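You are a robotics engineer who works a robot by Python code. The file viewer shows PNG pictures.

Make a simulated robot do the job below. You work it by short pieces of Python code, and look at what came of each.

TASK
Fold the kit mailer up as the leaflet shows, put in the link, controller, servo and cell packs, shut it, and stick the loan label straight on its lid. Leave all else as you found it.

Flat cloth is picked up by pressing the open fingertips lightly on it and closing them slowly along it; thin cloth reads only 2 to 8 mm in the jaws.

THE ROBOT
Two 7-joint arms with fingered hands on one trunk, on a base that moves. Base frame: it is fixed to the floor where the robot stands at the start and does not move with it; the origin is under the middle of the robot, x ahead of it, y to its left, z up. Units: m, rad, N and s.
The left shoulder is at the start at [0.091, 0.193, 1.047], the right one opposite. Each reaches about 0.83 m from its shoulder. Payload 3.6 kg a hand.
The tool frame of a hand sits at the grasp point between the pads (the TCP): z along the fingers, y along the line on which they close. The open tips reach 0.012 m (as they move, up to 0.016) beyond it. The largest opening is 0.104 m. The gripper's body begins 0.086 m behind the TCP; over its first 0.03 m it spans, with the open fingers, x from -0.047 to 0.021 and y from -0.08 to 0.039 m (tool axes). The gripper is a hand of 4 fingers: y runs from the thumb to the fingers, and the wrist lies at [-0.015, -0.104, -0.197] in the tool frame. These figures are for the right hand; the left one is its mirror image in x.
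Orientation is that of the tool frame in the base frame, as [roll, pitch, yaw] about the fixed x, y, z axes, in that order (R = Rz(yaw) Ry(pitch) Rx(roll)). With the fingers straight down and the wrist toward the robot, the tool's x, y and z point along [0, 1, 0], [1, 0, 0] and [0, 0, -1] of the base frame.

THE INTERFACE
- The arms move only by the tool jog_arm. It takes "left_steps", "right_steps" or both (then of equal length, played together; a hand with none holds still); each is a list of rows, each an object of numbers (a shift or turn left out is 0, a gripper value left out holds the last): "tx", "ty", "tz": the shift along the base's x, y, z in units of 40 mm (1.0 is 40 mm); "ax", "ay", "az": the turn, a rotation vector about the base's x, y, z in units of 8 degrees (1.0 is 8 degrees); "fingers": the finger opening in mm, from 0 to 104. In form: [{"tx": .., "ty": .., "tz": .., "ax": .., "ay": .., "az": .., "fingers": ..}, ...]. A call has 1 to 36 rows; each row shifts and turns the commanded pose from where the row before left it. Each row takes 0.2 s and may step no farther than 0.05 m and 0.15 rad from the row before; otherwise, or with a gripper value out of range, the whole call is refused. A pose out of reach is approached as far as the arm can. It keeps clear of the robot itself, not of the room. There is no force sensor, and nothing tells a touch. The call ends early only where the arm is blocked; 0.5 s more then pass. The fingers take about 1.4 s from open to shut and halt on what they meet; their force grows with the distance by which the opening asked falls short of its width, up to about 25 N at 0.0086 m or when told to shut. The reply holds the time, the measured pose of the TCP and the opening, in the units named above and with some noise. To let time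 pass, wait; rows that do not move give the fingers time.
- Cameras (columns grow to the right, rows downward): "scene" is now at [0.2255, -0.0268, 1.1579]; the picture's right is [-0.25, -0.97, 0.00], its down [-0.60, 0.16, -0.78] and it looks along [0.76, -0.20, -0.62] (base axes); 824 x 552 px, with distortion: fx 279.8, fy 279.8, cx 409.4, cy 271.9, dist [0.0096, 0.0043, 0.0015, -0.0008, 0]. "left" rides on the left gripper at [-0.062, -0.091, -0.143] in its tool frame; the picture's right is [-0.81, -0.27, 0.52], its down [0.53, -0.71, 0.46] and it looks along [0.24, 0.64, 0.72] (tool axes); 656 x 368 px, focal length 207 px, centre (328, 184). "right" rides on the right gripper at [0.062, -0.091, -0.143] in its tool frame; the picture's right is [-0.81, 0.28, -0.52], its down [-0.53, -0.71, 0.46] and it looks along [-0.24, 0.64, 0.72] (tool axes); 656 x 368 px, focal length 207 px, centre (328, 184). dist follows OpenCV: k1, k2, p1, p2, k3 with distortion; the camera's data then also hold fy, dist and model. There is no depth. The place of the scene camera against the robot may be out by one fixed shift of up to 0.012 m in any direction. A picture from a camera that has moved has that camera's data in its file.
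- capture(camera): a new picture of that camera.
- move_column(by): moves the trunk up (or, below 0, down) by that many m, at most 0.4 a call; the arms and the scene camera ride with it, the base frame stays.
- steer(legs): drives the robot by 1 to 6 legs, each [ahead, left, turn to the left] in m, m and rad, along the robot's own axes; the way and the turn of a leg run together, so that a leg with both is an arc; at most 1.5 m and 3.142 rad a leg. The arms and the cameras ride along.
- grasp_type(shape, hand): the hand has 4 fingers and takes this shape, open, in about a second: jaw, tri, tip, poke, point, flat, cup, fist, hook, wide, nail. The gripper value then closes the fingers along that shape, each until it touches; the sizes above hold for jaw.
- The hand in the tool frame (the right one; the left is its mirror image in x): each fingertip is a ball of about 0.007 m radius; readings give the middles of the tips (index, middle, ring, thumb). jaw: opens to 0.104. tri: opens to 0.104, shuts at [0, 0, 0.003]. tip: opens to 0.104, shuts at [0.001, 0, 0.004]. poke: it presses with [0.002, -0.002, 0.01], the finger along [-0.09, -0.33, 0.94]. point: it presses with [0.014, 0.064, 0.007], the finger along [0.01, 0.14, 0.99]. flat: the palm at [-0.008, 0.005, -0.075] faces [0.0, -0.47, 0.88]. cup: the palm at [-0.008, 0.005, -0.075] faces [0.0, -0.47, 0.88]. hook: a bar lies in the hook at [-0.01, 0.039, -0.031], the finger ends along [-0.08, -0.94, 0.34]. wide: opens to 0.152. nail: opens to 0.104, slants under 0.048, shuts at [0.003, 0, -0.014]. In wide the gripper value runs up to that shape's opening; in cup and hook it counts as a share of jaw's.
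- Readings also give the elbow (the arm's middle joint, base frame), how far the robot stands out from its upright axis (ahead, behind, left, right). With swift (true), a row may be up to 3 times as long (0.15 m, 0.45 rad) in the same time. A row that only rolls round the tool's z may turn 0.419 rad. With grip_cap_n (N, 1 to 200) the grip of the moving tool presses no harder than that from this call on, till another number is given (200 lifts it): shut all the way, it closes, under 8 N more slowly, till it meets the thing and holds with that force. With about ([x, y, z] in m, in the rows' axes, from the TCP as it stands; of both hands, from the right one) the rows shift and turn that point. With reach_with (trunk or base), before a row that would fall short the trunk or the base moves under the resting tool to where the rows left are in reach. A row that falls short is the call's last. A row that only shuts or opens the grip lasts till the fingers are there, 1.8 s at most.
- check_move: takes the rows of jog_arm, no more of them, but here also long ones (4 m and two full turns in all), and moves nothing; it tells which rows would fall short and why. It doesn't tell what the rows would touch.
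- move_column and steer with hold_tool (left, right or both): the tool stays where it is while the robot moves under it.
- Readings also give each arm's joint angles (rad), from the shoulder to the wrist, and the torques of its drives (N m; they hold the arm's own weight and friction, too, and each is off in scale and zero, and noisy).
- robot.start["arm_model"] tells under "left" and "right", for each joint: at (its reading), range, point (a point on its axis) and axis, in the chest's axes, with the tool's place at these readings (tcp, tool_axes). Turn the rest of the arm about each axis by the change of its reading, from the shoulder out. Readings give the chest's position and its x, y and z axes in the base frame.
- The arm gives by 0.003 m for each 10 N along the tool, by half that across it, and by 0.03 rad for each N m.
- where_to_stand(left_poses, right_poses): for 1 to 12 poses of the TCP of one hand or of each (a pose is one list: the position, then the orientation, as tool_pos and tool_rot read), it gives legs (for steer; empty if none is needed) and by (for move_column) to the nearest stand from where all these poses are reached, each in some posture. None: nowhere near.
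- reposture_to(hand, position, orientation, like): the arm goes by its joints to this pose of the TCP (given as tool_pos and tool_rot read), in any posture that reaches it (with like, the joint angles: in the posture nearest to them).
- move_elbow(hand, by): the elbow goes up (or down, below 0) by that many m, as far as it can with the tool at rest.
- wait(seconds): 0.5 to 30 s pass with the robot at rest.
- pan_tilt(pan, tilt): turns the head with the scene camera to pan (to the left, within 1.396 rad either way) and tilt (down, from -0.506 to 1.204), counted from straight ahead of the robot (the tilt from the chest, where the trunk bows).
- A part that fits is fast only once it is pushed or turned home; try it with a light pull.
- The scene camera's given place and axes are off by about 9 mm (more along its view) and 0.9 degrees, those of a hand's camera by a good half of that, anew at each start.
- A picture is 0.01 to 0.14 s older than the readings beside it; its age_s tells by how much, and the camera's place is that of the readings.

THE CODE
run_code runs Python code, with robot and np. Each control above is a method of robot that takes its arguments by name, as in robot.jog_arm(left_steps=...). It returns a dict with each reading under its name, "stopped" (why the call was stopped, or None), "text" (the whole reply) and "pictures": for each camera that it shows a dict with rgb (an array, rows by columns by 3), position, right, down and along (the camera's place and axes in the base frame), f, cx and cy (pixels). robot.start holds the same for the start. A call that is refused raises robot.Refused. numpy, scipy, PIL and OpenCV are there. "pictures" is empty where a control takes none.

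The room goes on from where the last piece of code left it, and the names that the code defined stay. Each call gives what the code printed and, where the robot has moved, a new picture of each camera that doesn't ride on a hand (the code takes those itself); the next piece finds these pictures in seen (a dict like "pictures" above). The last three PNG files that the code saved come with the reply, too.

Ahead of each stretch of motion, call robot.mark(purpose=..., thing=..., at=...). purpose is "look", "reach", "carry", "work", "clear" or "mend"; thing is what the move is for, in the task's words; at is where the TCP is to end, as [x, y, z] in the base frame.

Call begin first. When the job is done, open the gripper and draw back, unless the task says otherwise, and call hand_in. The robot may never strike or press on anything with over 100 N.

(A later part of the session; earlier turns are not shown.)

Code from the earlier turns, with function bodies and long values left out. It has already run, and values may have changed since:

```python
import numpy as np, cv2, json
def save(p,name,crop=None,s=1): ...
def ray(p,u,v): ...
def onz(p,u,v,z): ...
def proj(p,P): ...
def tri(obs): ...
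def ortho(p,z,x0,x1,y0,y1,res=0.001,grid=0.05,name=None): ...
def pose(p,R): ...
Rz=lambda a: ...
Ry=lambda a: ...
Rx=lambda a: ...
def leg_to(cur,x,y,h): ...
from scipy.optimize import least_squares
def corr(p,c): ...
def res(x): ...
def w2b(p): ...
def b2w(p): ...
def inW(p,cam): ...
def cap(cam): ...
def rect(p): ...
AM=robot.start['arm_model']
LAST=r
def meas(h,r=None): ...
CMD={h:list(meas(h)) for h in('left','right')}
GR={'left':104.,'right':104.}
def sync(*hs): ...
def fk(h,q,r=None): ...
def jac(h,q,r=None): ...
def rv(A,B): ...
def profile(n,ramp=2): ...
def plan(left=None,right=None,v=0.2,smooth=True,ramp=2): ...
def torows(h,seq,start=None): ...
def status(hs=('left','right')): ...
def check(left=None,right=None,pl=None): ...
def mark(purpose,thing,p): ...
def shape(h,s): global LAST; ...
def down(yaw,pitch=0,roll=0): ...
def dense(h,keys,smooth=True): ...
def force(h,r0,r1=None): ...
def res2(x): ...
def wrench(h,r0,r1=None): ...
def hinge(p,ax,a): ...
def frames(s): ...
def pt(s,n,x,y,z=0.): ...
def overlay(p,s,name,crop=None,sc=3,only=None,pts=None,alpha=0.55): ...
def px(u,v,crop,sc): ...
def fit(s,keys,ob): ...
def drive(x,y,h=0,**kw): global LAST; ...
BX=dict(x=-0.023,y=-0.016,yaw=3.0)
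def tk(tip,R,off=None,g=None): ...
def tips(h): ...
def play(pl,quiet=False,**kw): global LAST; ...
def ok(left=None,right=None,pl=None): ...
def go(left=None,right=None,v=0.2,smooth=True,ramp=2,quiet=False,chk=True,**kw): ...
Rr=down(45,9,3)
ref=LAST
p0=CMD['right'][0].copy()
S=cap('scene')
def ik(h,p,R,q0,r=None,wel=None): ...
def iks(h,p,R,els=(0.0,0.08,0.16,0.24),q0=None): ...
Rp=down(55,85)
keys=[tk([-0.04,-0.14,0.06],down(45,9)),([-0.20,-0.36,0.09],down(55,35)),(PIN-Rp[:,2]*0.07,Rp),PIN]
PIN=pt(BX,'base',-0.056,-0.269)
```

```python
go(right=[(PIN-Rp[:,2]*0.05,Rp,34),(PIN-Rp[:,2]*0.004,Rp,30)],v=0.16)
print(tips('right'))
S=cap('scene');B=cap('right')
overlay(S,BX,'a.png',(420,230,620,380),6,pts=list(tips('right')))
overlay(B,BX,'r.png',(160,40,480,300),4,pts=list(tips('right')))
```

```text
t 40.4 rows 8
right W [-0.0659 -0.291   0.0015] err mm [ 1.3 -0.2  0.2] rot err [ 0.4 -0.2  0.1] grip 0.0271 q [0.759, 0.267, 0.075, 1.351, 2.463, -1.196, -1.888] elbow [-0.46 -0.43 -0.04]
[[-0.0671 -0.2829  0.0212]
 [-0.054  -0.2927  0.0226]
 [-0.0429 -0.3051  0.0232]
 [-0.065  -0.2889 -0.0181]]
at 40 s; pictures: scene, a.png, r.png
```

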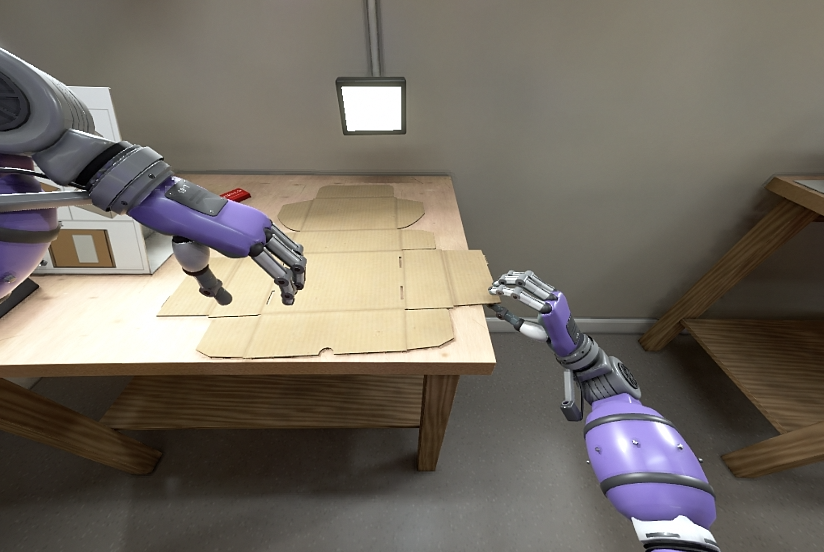

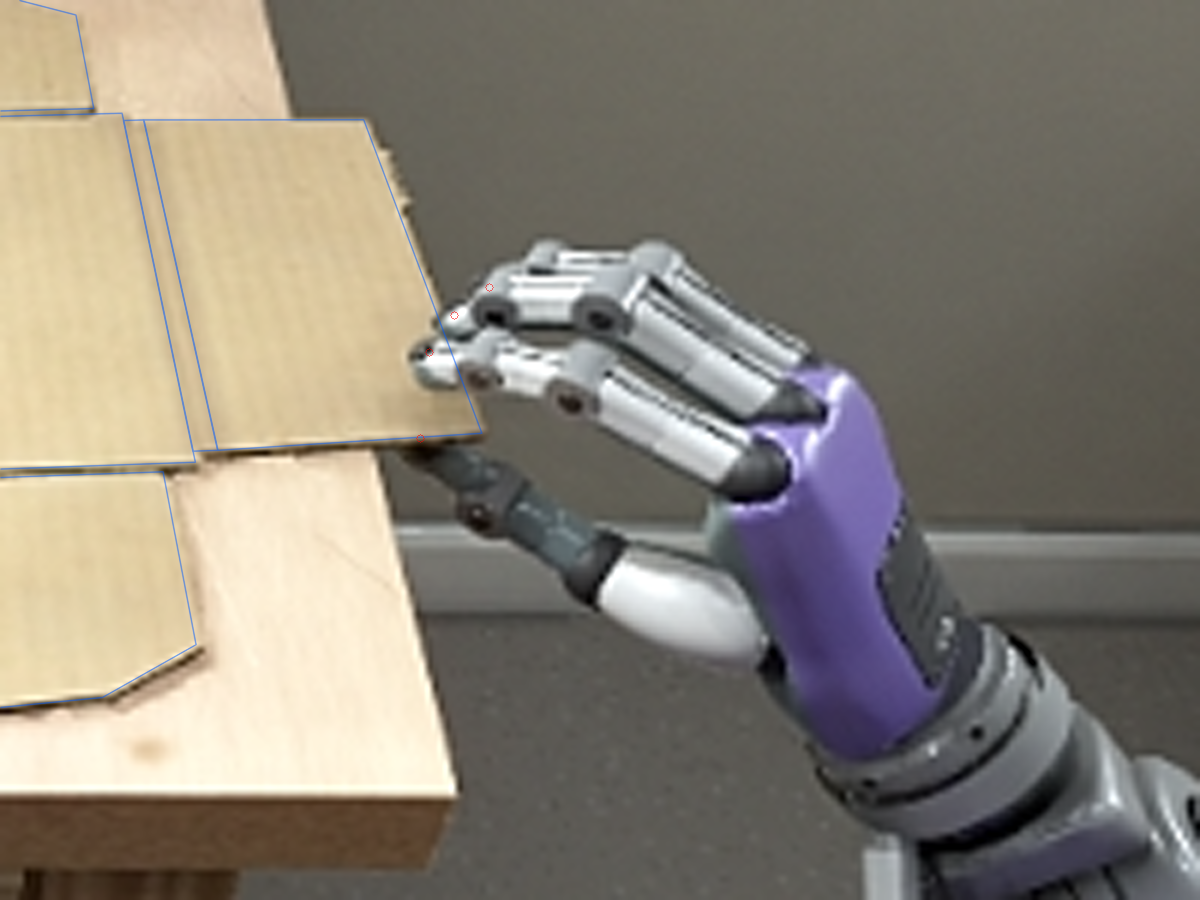

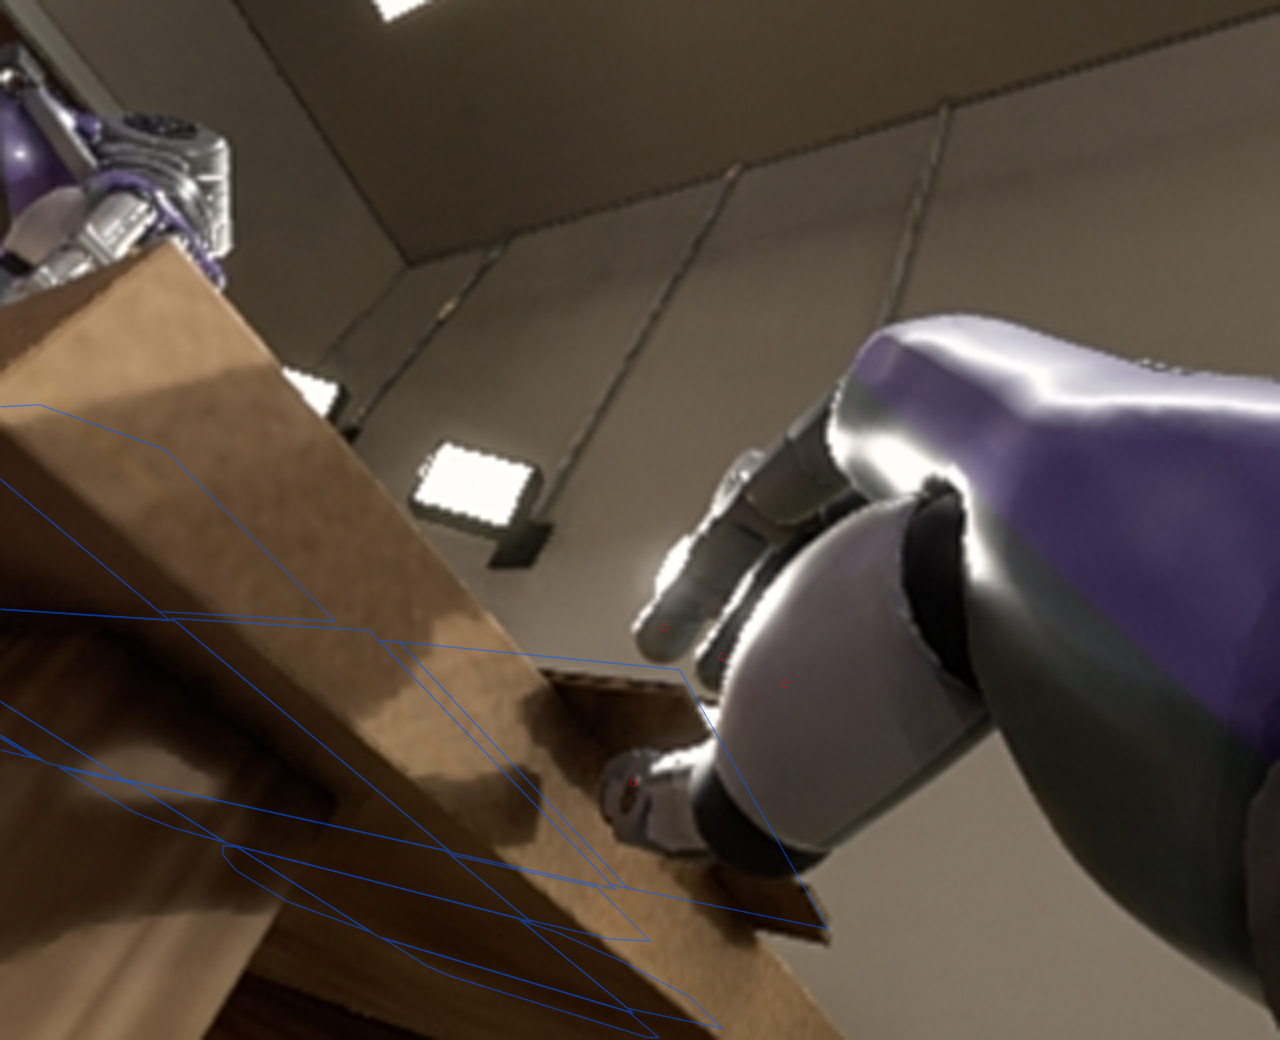

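```python
P1=PIN+[0,0.001,0.0005]
go(right=[(P1,Rp,22)],v=0.1,ramp=0,quiet=True)
LAST=robot.jog_arm(right_steps=[dict(fingers=0)]);GR['right']=0.
print(LAST['right_grip_width'],tips('right'))
BT=dict(x=-0.145,y=-0.175,yaw=0)
loc=Rz(-3)@(P1-[BX['x'],BX['y'],0]);P2=loc+[BT['x'],BT['y'],0.001]
mark('carry','kit mailer blank',P2)
RL=down(-85,-2)
go(right=[(P2,Rz(-3)@Rp)],left=[([-0.155,-0.03,0.06],RL),([-0.153,-0.072,0.03],RL)],v=0.13)
print(LAST['right_grip_width'])
S=cap('scene');overlay(S,BT,'a.png',(250,190,700,510),3)
```

```text
0.0007 [[-0.0685 -0.279   0.0077]
 [-0.0539 -0.2901  0.0076]
 [-0.0423 -0.3023  0.0081]
 [-0.0641 -0.2847 -0.0045]]
t 45.2 rows 10
left W [-0.1532 -0.0704  0.0277] err mm [-0.2  1.6 -2.3] rot err [-0.2 -0.1  0.2] grip 0.0604 q [1.482, 0.663, -0.717, 1.958, 1.454, -1.529, -0.463] elbow [-0.32  0.22  0.1 ]
right W [-0.1991 -0.4452  0.0027] err mm [ 1.8 -2.2  0.2] rot err [ 0.1 -0.   0.1] grip 0.0 q [0.435, 0.344, 0.543, 1.48, 2.529, -1.497, -1.695] elbow [-0.55 -0.46 -0.04]
0.0
at 45 s; pictures: scene, a.png
```

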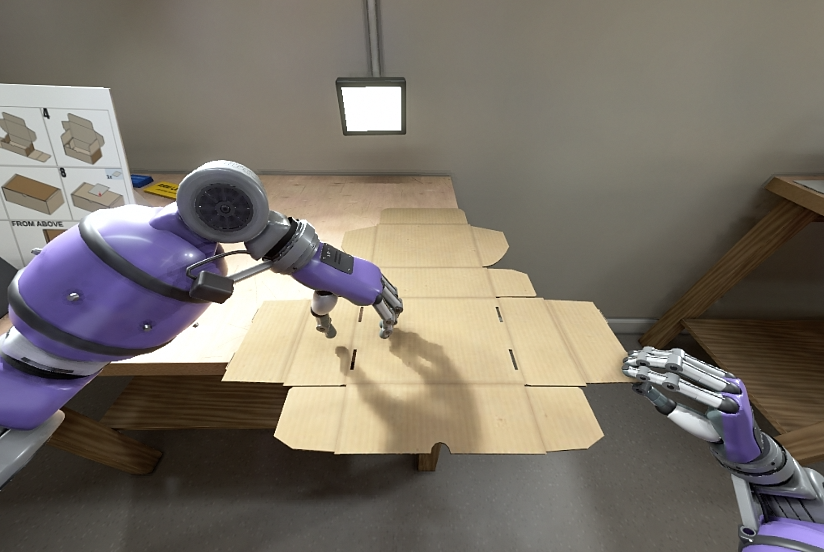

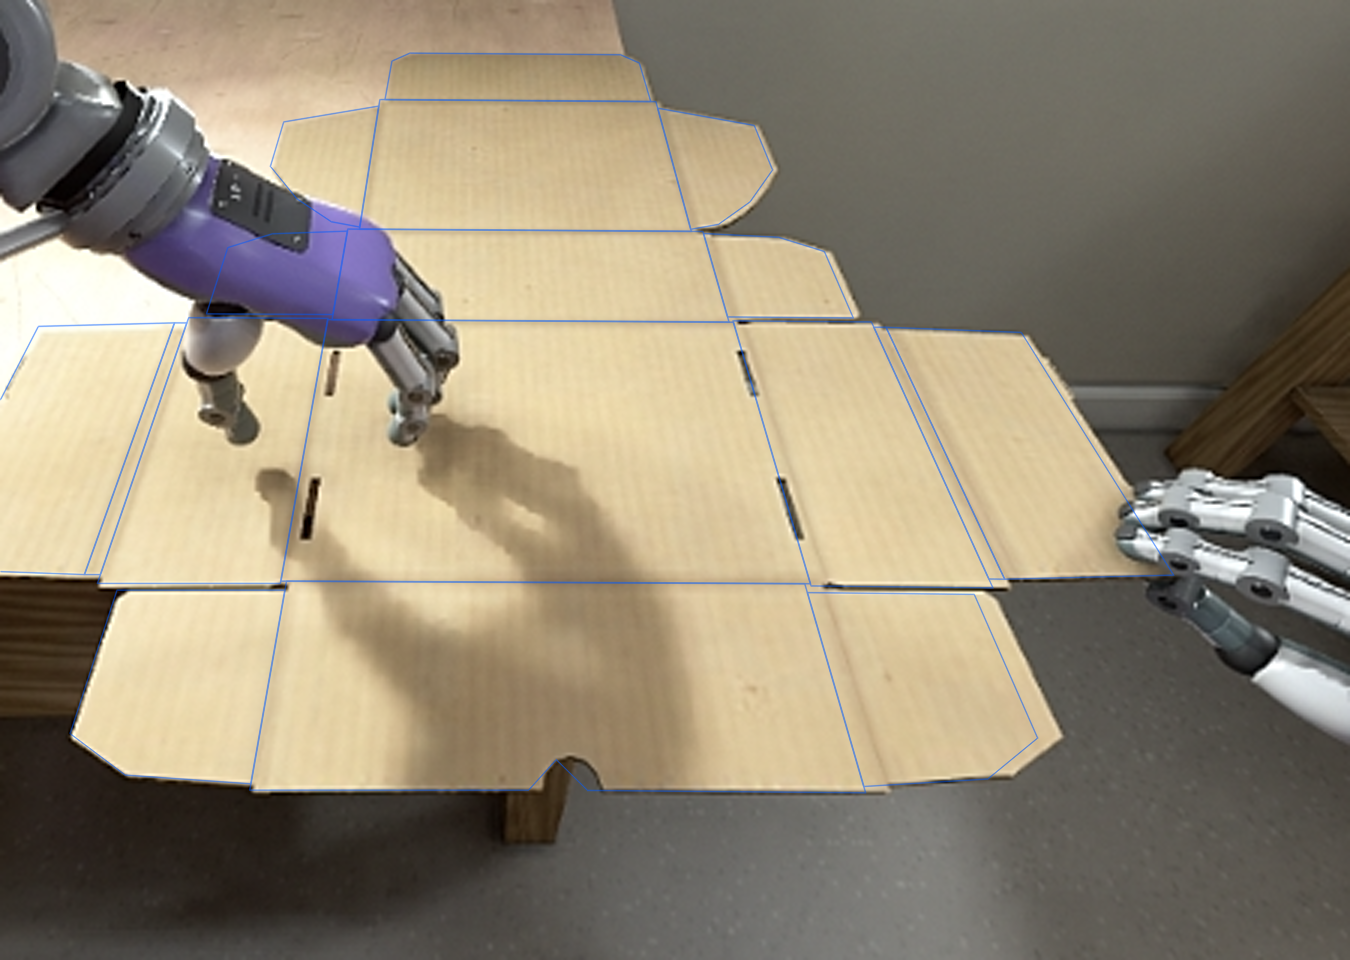

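```python
BX=dict(BT)
mark('work','kit mailer: hold the base',[-0.153,-0.072,0.008])
pr=CMD['right'][0].copy();Rq=CMD['right'][1]
go(left=[([-0.153,-0.072,0.0085],RL)],right=[(pr+[0,0,-0.002],Rq,30)],v=0.08,ramp=0)
mark('reach','front wall',[-0.33,-0.34,-0.05])
go(right=[(pr-Rq[:,2]*0.04,Rq,60),([-0.31,-0.47,-0.04],down(65,55),104)])
shape('right','flat')
S=cap('scene');overlay(S,BX,'a.png',(250,190,700,510),3)
RING=np.array([-0.0326,0.0976,-0.0235]);IDX=np.array([0.0107,0.094,-0.021])
def wallpt(s,name,ang,rad,y,off=0.008):
    sg=-1 if name=='front' else 1
    return pt(dict(s,**{name:ang}),name,sg*(0.077+rad),y,-off)
for a,pi in((0,26),(50,20),(100,12),(125,10)):
    k=tk(wallpt(BX,'front',a,0.060,-0.055),down(68,pi),RING);print(a,k[0].round(3));iks('right',k[0],k[1],els=(0.03,0.12),q0=LAST['right_joint angles'])
```

```text
t 46.0 rows 2
left W [-0.1532 -0.0722  0.0141] err mm [-0.2 -0.2  5.6] rot err [-1.4 -0.2  0.3] grip 0.0592 q [1.442, 0.667, -0.717, 1.951, 1.44, -1.489, -0.497] elbow [-0.32  0.22  0.09]
right W [-0.1998 -0.4436  0.001 ] err mm [ 1.2 -0.6  0.5] rot err [ 0.1  0.1 -0. ] grip 0.0058 q [0.435, 0.342, 0.541, 1.475, 2.525, -1.501, -1.7] elbow [-0.55 -0.46 -0.04]
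t 49.0 rows 8
right W [-0.31   -0.4738 -0.0396] err mm [ 0.  -3.8  0.4] rot err [ 0.6 -0.2 -0.2] grip 0.103 q [0.12, 0.546, 0.688, 1.642, 2.328, -1.656, -1.587] elbow [-0.63 -0.52  0.02]
right flat [[0.011, 0.0953, -0.0229], [-0.0108, 0.104, -0.0167], [-0.0323, 0.0944, -0.0211], [0.0467, 0.0533, -0.0447]] 0.0002
0 [-0.341 -0.29  -0.071]
  q [-0.09  0.52  0.33  2.44  1.56 -1.16 -1.1 ] err 0.000 0.000 elbow [-0.68 -0.5   0.03] wrist [-0.39 -0.46  0.06]
  q [-0.27  0.97  0.24  2.44  1.73 -0.66 -1.15] err 0.000 0.000 elbow [-0.64 -0.6   0.12] wrist [-0.39 -0.46  0.06]
50 [-0.328 -0.295 -0.014]
  q [ 0.09  0.66  0.39  2.51  1.6  -1.27 -0.79] err 0.009 0.050 elbow [-0.62 -0.54  0.03] wrist [-0.36 -0.47  0.13]
  q [-0.14  1.02  0.39  2.51  1.71 -0.86 -0.83] err 0.009 0.050 elbow [-0.61 -0.61  0.12] wrist [-0.36 -0.47  0.13]
100 [-0.284 -0.302  0.018]
  q [ 0.48  0.78  0.23  2.51  1.49 -1.44 -0.45] err 0.003 0.015 elbow [-0.53 -0.56  0.03] wrist [-0.32 -0.44  0.19]
  q [ 0.35  1.14  0.18  2.51  1.58 -1.05 -0.43] err 0.003 0.015 elbow [-0.53 -0.63  0.12] wrist [-0.32 -0.44  0.19]
125 [-0.259 -0.303  0.015]
  q [ 0.6   0.78  0.13  2.45  1.44 -1.47 -0.42] err 0.000 0.000 elbow [-0.5  -0.56  0.03] wrist [-0.3  -0.44  0.19]
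  q [ 0.56  1.15 -0.01  2.45  1.53 -1.08 -0.38] err 0.000 0.000 elbow [-0.5  -0.62  0.12] wrist [-0.3  -0.44  0.19]
at 50 s; pictures: scene, a.png
```

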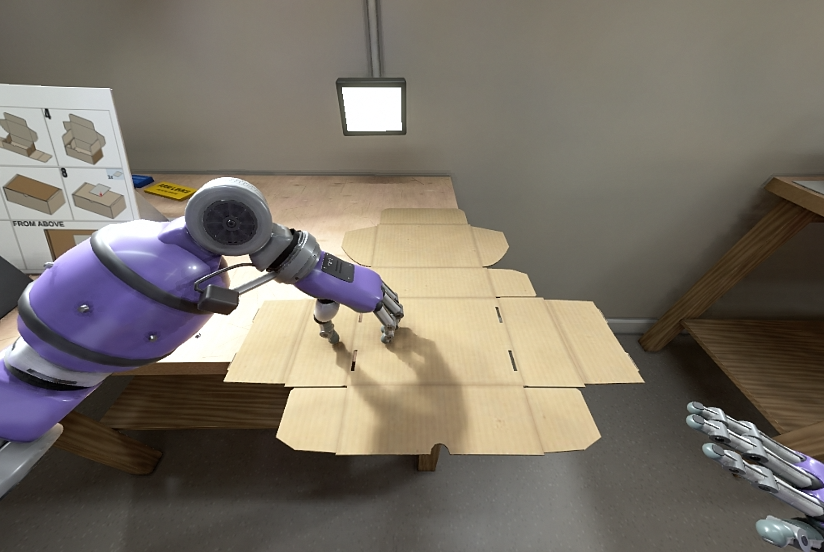

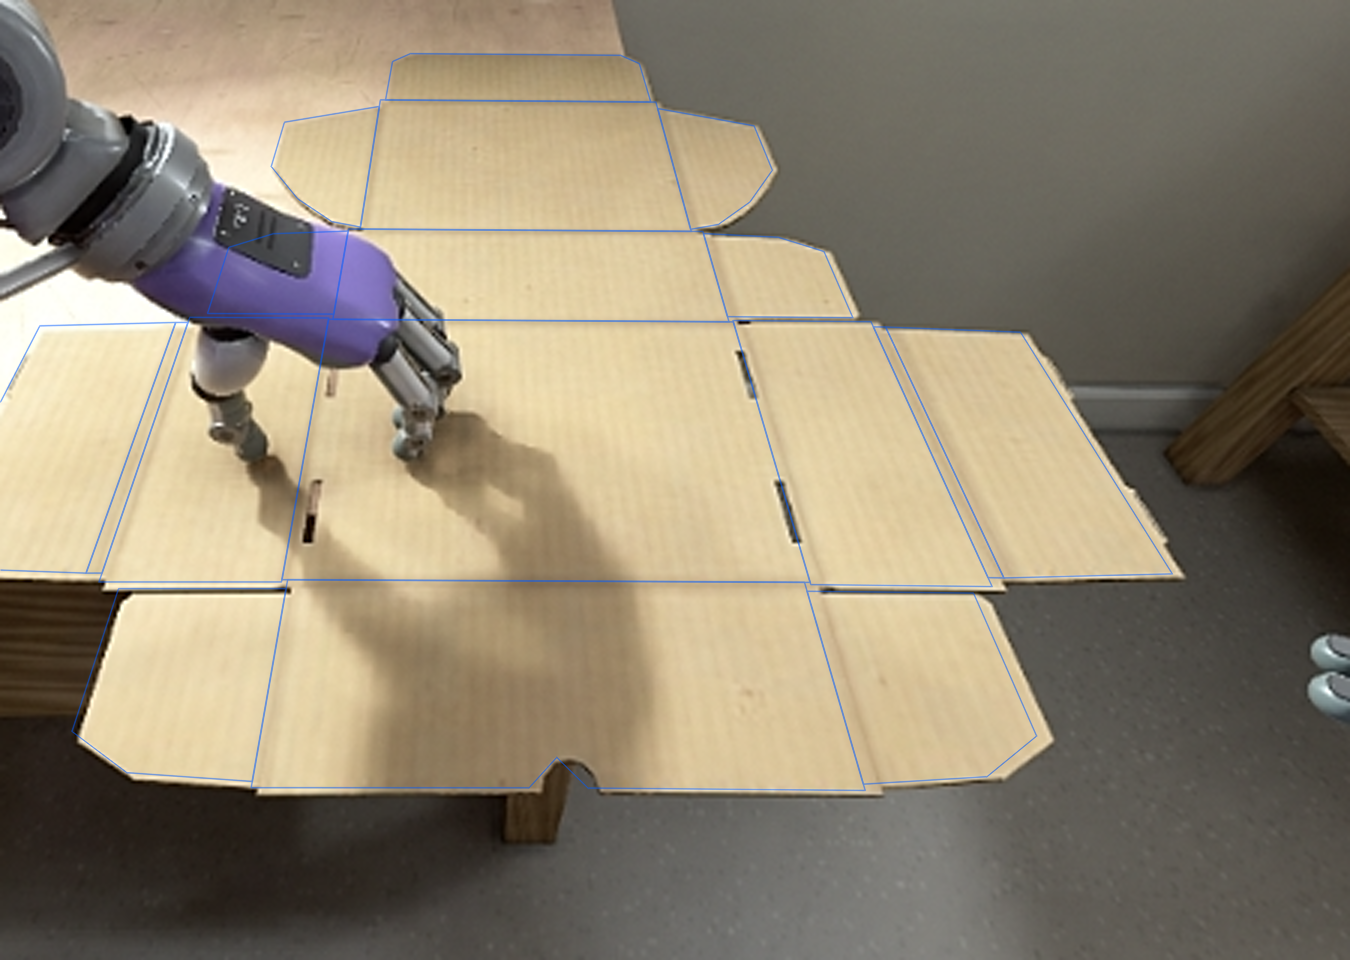

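```python
BX=dict(x=-0.1475,y=-0.1775,yaw=0.2)
def fw(a,y=-0.068): return tk(wallpt(BX,'front',a,0.060,y),down(77,34-a*0.12),RING)
k0=[tk(wallpt(BX,'front',0,0.075,-0.13)+[0,0,-0.028],down(74,38),RING),tk(wallpt(BX,'front',0,0.061,-0.07)+[0,0,-0.012],down(77,35),RING)]
arc=[fw(a) for a in range(0,106,15)]
mark('work','front wall',arc[-1][0])
go(right=k0+arc,v=0.14)
S=cap('scene');overlay(S,dict(BX,front=105),'a.png',(250,190,700,510),3)
go(right=[fw(a) for a in(90,75,60)],v=0.12)
S=cap('scene');overlay(S,dict(BX,front=80),'b.png',(250,190,700,510),3)
A=cap('left');overlay(A,dict(BX,front=80),'l.png',(250,0,656,368),3)
```

```text
t 53.4 rows 15
right W [-0.266  -0.3213  0.006 ] err mm [ 0.8 -2.7  2.5] rot err [ 0.4 -0.2  0.6] grip 0.0002 q [0.412, 0.803, 0.26, 2.297, 1.749, -1.356, -0.85] elbow [-0.54 -0.57  0.04]
t 54.9 rows 4
right W [-0.3092 -0.3153 -0.0149] err mm [ 1.  -2.1  1.1] rot err [ 0.1  0.2 -0.1] grip 0.0002 q [0.164, 0.668, 0.398, 2.363, 1.782, -1.346, -1.004] elbow [-0.61 -0.55  0.03]
at 55 s; pictures: scene, a.png, b.png, l.png
```

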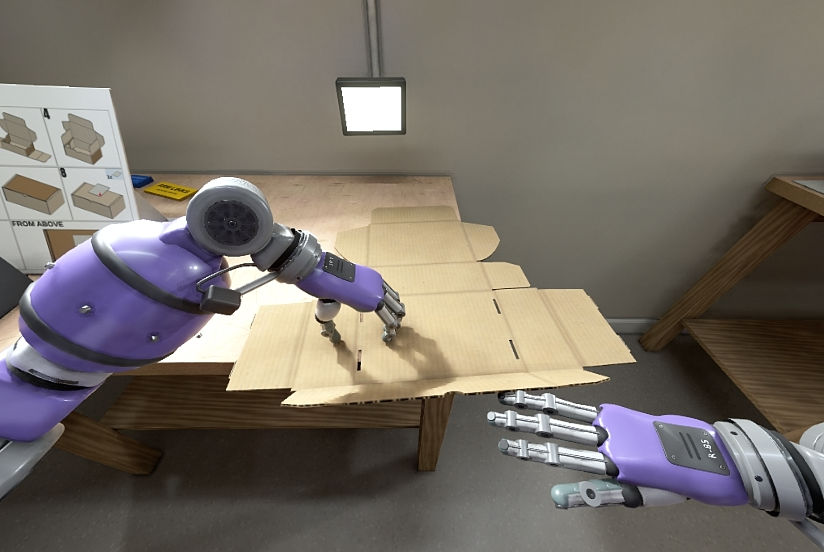

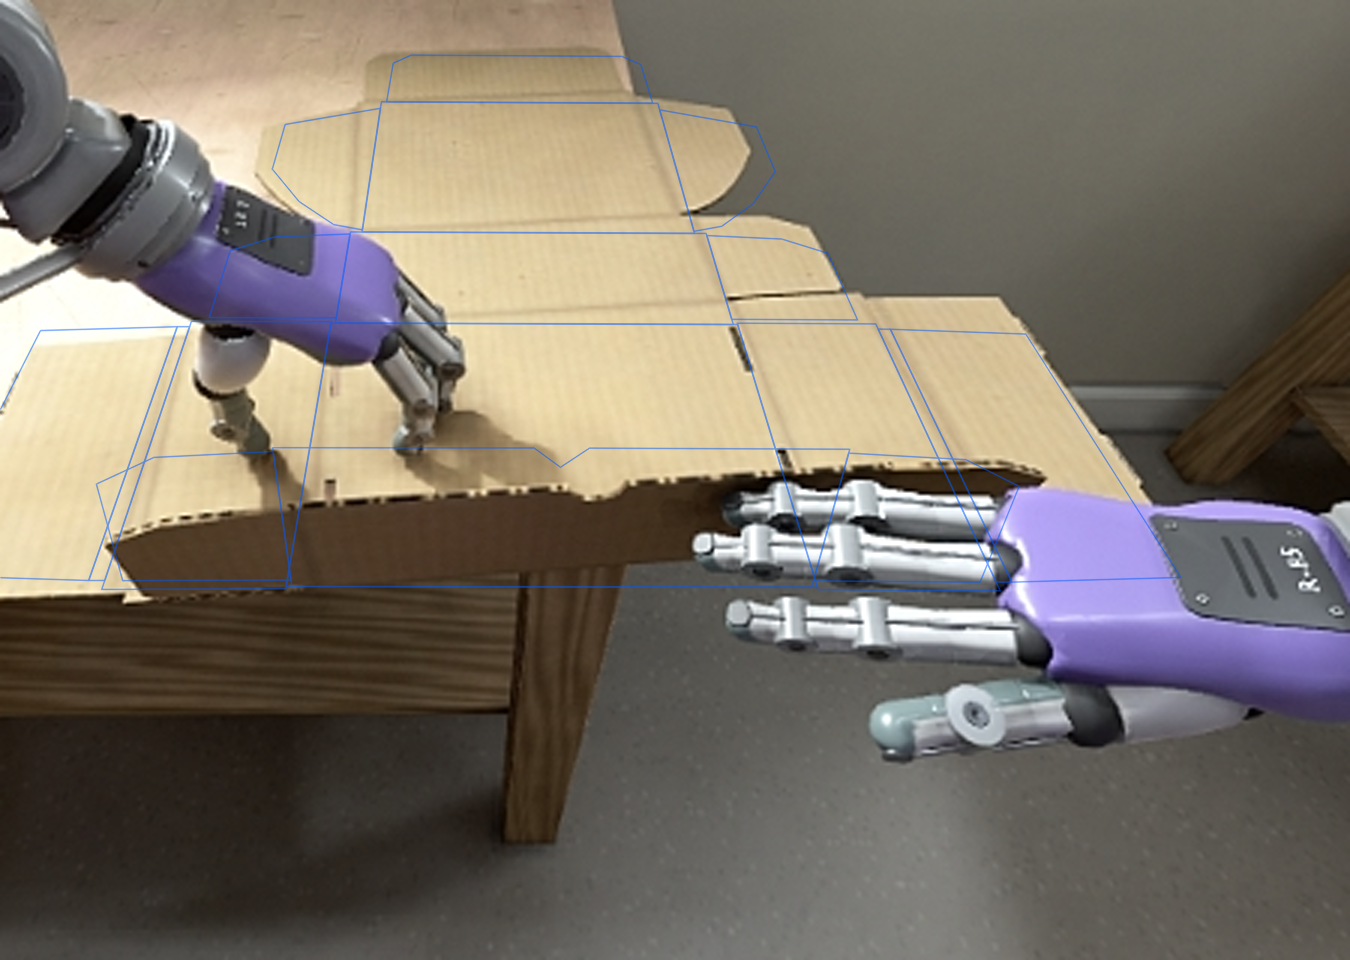

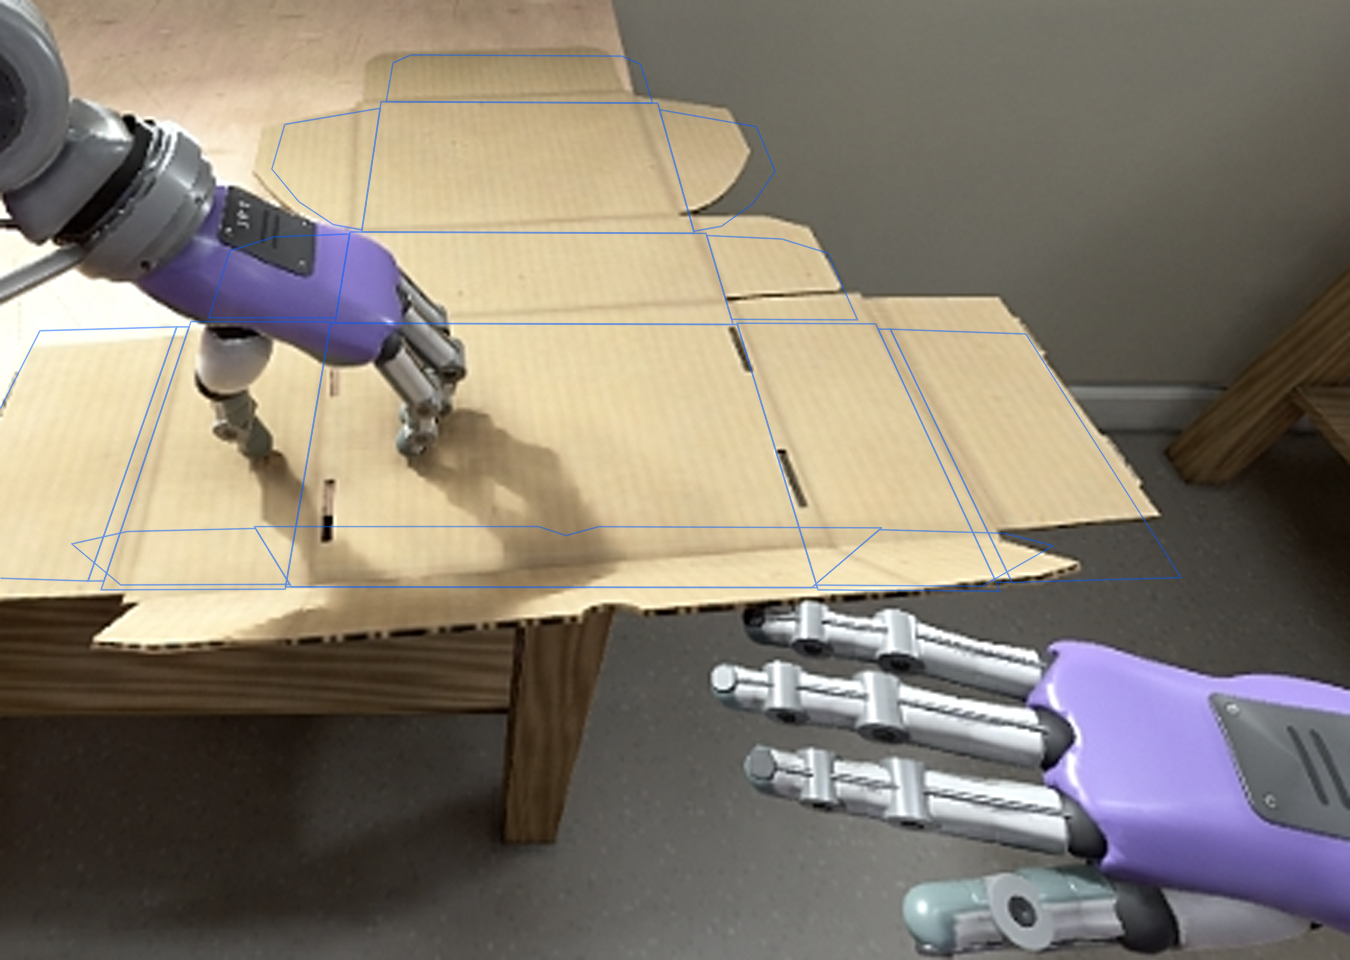

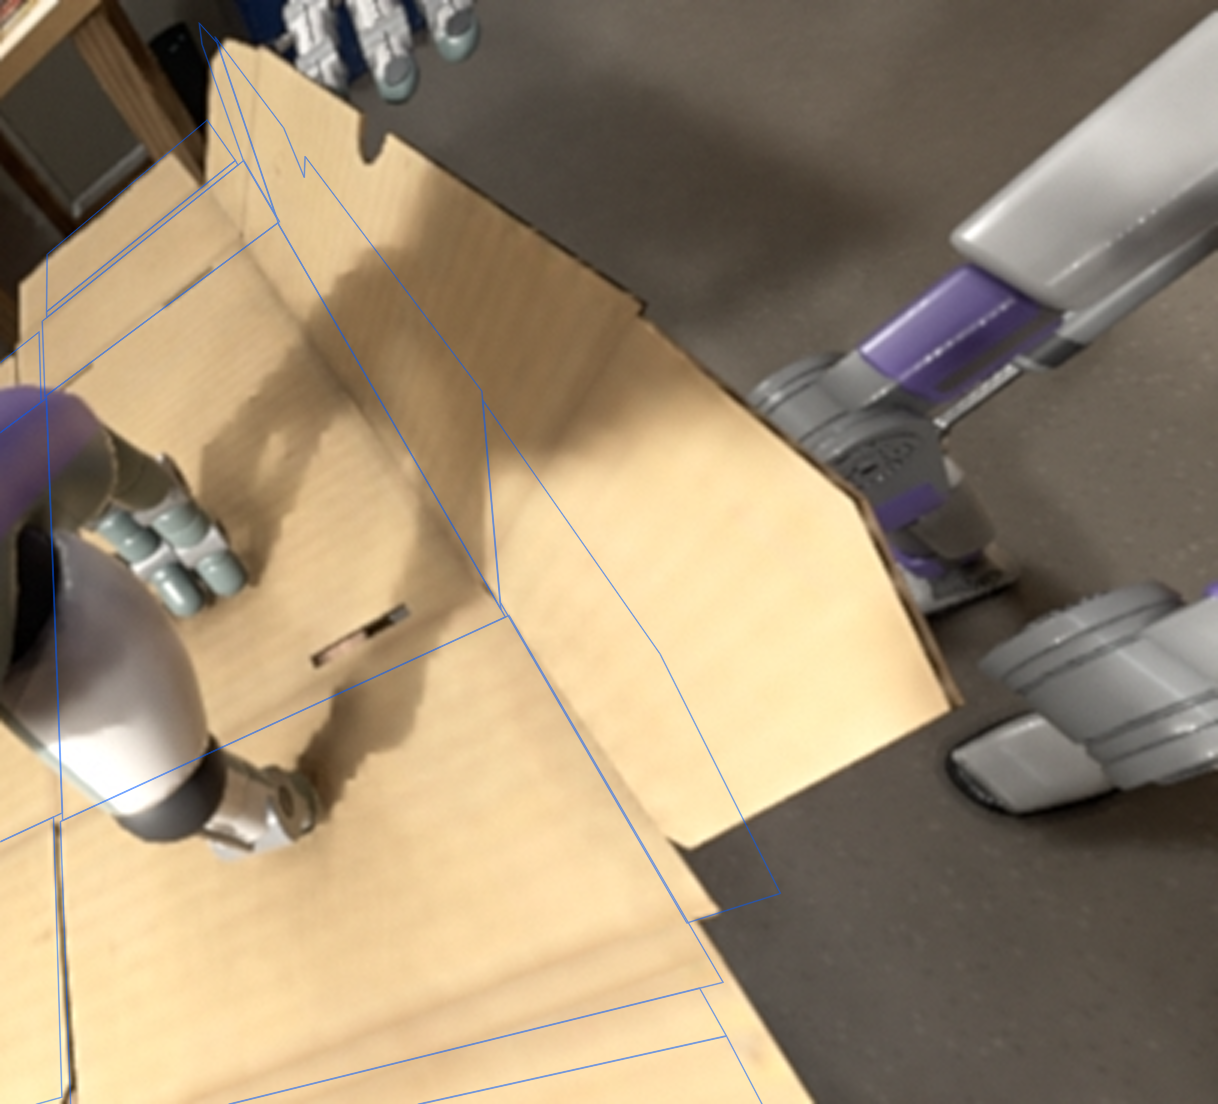

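```python
cs=(250,190);cl=(250,0)
P=lambda u,v:np.array(px(u,v,cs,3));Q=lambda u,v:np.array(px(u,v,cl,3))
ob=[(S,'base',0.071,-0.280,P(1001,297)),(S,'base',-0.071,-0.280,P(1160,514)),(S,'base',0.079,-0.1145,P(728,299)),(S,'base',0.157,-0.107,P(682,214)),
(S,'efR',-0.137,-0.1875,P(1081,566)),(S,'efL',-0.137,0.1875,P(93,643)),(A,'front',-0.156,0.1145,Q(645,306)),(A,'front',-0.146,0,Q(369,163)),(A,'efL',-0.137,0.1875,Q(955,705)),(A,'efL',-0.081,0.1875,Q(692,849)),(A,'base',0.079,0.117,Q(56,820)),(A,'base',-0.078,0.197,Q(722,912))]
BX=fit(dict(BX,front=60),['x','y','yaw','front','efL','efR'],ob)
print(tips('right'));print('ring in wall frame',(np.linalg.inv(frames(BX)['front'])@np.r_[tips('right')[2],1]).round(4))
t0=LAST['time'];A2=cap('left')
overlay(A2,BX,'l.png',(250,0,656,368),3)
print(force('left',ref) ,meas('left')[0])
```

```text
fit {'x': -0.1386, 'y': -0.1819, 'yaw': 4.3028, 'front': 52.7679, 'efL': -1.0135, 'efR': 0.2174} res [-0.4, -0.1, 0.3, 0.9, -1.6, 0.4, -1.3, 0.1, -2.2, 0.4, -1.7, -0.7, -1.0, -3.6, -0.1, -3.0, 1.7, 1.0, -1.2, 0.1, 0.4, 1.7, -3.2, -1.3]
[[-0.3033 -0.2416  0.0458]
 [-0.2787 -0.2334  0.05  ]
 [-0.2571 -0.2495  0.0504]
 [-0.3412 -0.2776  0.0529]]
ring in wall frame [-0.1443 -0.0585 -0.0069  1.    ]
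[ -8.    6.9 -14.5] [-0.15088529 -0.07364483  0.0155    ]
at 55 s; pictures: l.png
```

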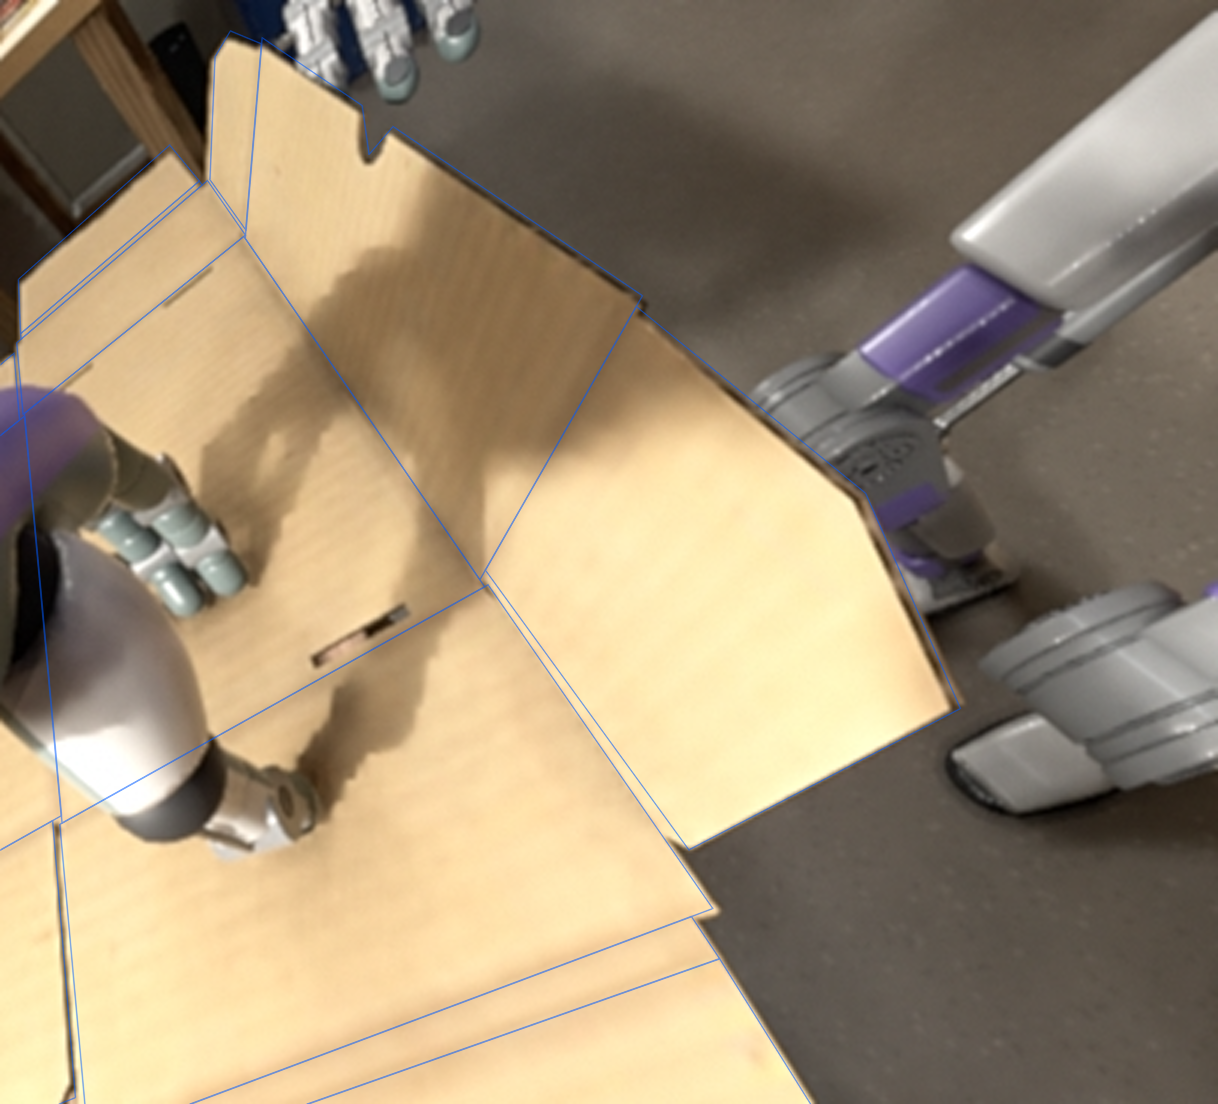

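```python
go(right=[fw(a) for a in(40,25)],v=0.12)
S=cap('scene');A=cap('left')
for a in(35,):
    overlay(S,dict(BX,front=a),'b.png',(250,190,700,510),3);overlay(A,dict(BX,front=a),'l.png',(250,0,656,368),3)
```

```text
t 55.8 rows 2
right W [-0.3139 -0.3235 -0.0499] err mm [ 1.8 -1.3  1.4] rot err [ 0.6  0.1 -0. ] grip 0.0002 q [0.101, 0.585, 0.394, 2.243, 1.827, -1.367, -1.215] elbow [-0.63 -0.52  0.01]
at 56 s; pictures: scene, b.png, l.png
```

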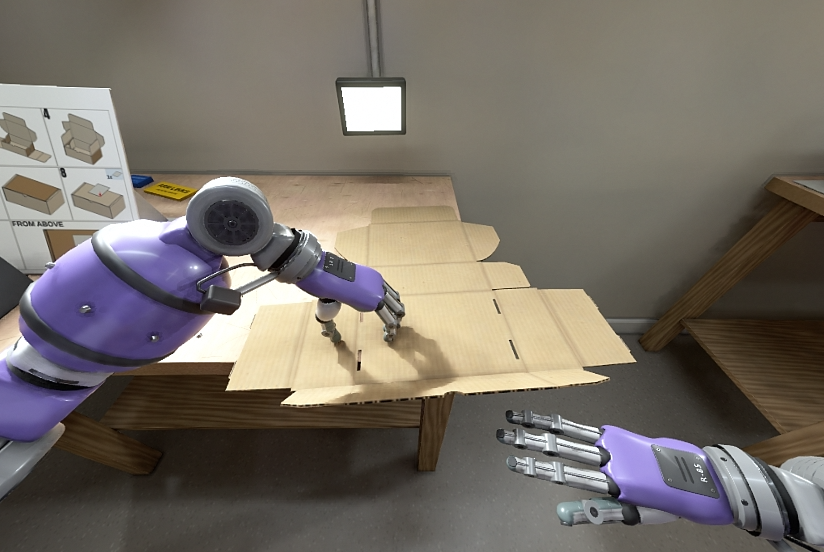

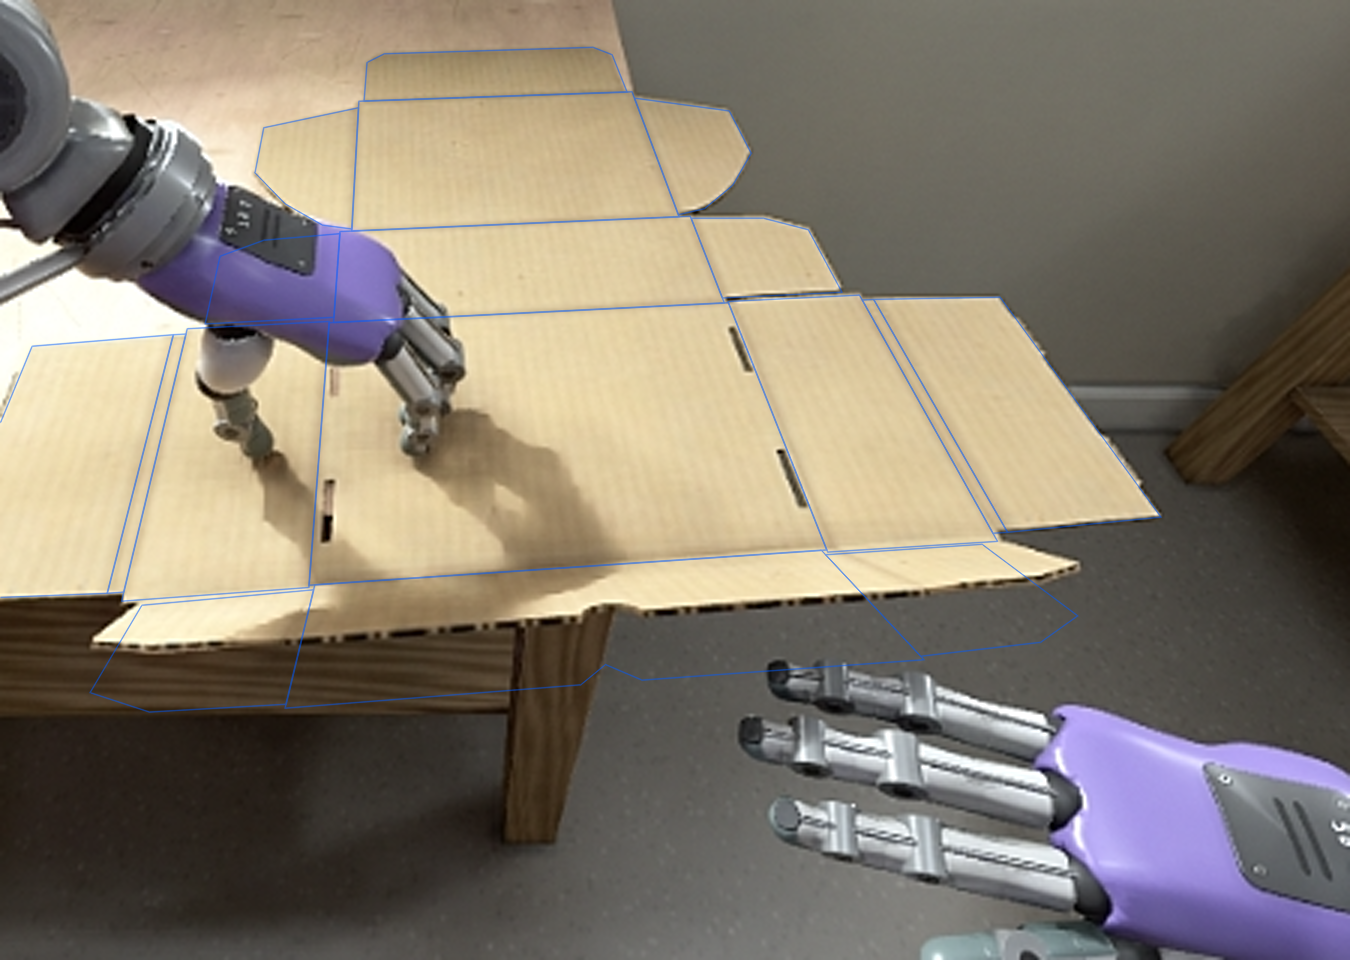

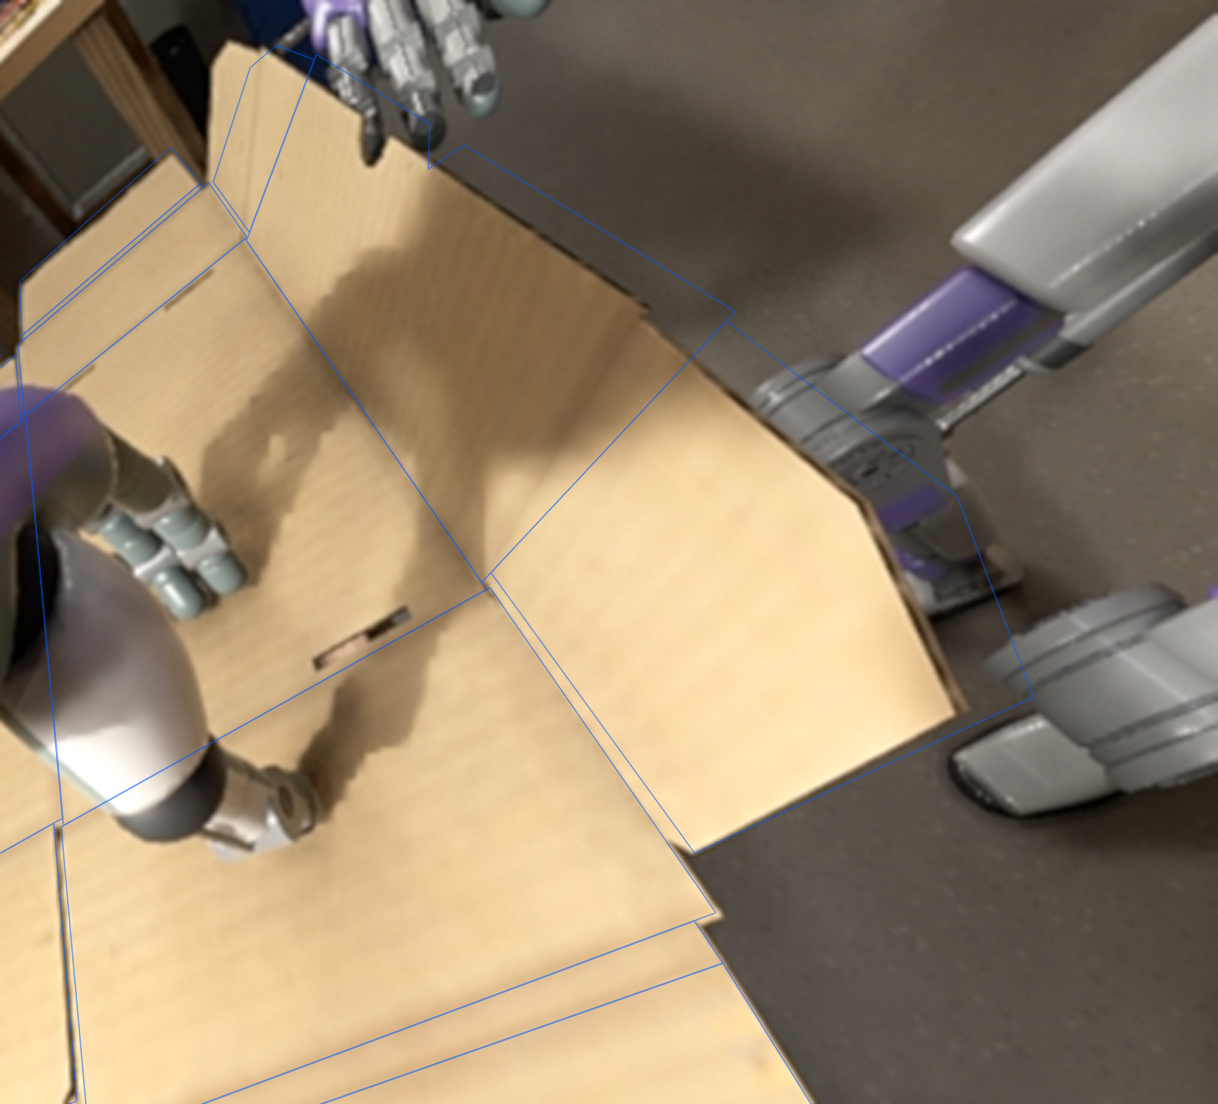

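```python
def bp(x,y,z,s=None): s=s or BX; return Rz(s['yaw'])@np.array([x,y,0.])+[s['x'],s['y'],z]
def bR(yaw,pitch=0,roll=0,s=None): s=s or BX; return down(yaw+s['yaw'],pitch,roll)
def fw(a,y=-0.035): return tk(wallpt(BX,'front',a,0.062,y),bR(75,32-a*0.12),RING)
pl_=CMD['left'][0].copy()
mark('work','front wall',fw(132)[0])
go(left=[pl_+[0,0,0.016],(bp(0.042,0.088,0.026),bR(-90,-1),100),(bp(0.042,0.088,0.022),None,100)],right=[fw(38)],v=0.12,quiet=True)
go(left=[bp(0.042,0.088,0.005)],v=0.08,ramp=0)
print(LAST['left_fingertips'])
go(right=[fw(a) for a in(55,70,85,100,115,125,132)],v=0.12)
S=cap('scene');A=cap('left');tp=tips('right');print(tp)
overlay(S,dict(BX,front=132),'a.png',(250,190,700,510),3)
go(right=[fw(a) for a in(115,100,85,70)],v=0.14)
S1_=cap('scene');A1_=cap('left')
overlay(S1_,dict(BX,front=85),'b.png',(250,190,700,510),3);overlay(A1_,dict(BX,front=85),'l.png',(250,0,656,368),3)
```

```text
t 58.9 rows 2
left W [-0.102  -0.0902  0.0136] err mm [1.3 0.9 8.6] rot err [-1.5 -0.6  0.1] grip 0.0961 q [1.525, 0.545, -0.749, 1.719, 1.421, -1.489, -0.614] elbow [-0.3   0.19  0.1 ]
[[-0.0055, 0.0569, 0.0032], [0.011, 0.0574, 0.0029], [0.0267, 0.0574, -0.0002], [-0.0001, -0.0582, 0.0019]]
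t 60.8 rows 7
right W [-0.2265 -0.3017  0.0059] err mm [-1.  -2.1  3.2] rot err [ 0.6 -0.5  0.8] grip 0.0002 q [0.716, 0.813, -0.007, 2.203, 1.648, -1.398, -0.756] elbow [-0.48 -0.57  0.04]
[[-0.2236 -0.2184  0.0528]
 [-0.1994 -0.2083  0.0548]
 [-0.1823 -0.2221  0.0562]
 [-0.2592 -0.2546  0.0672]]
t 62.1 rows 4
right W [-0.2873 -0.2995 -0.0024] err mm [ 1.  -2.2  1.7] rot err [ 0.2 -0.2 -0.3] grip 0.0002 q [0.333, 0.752, 0.257, 2.361, 1.73, -1.33, -0.878] elbow [-0.56 -0.56  0.03]
at 62 s; pictures: scene, a.png, b.png, l.png
```

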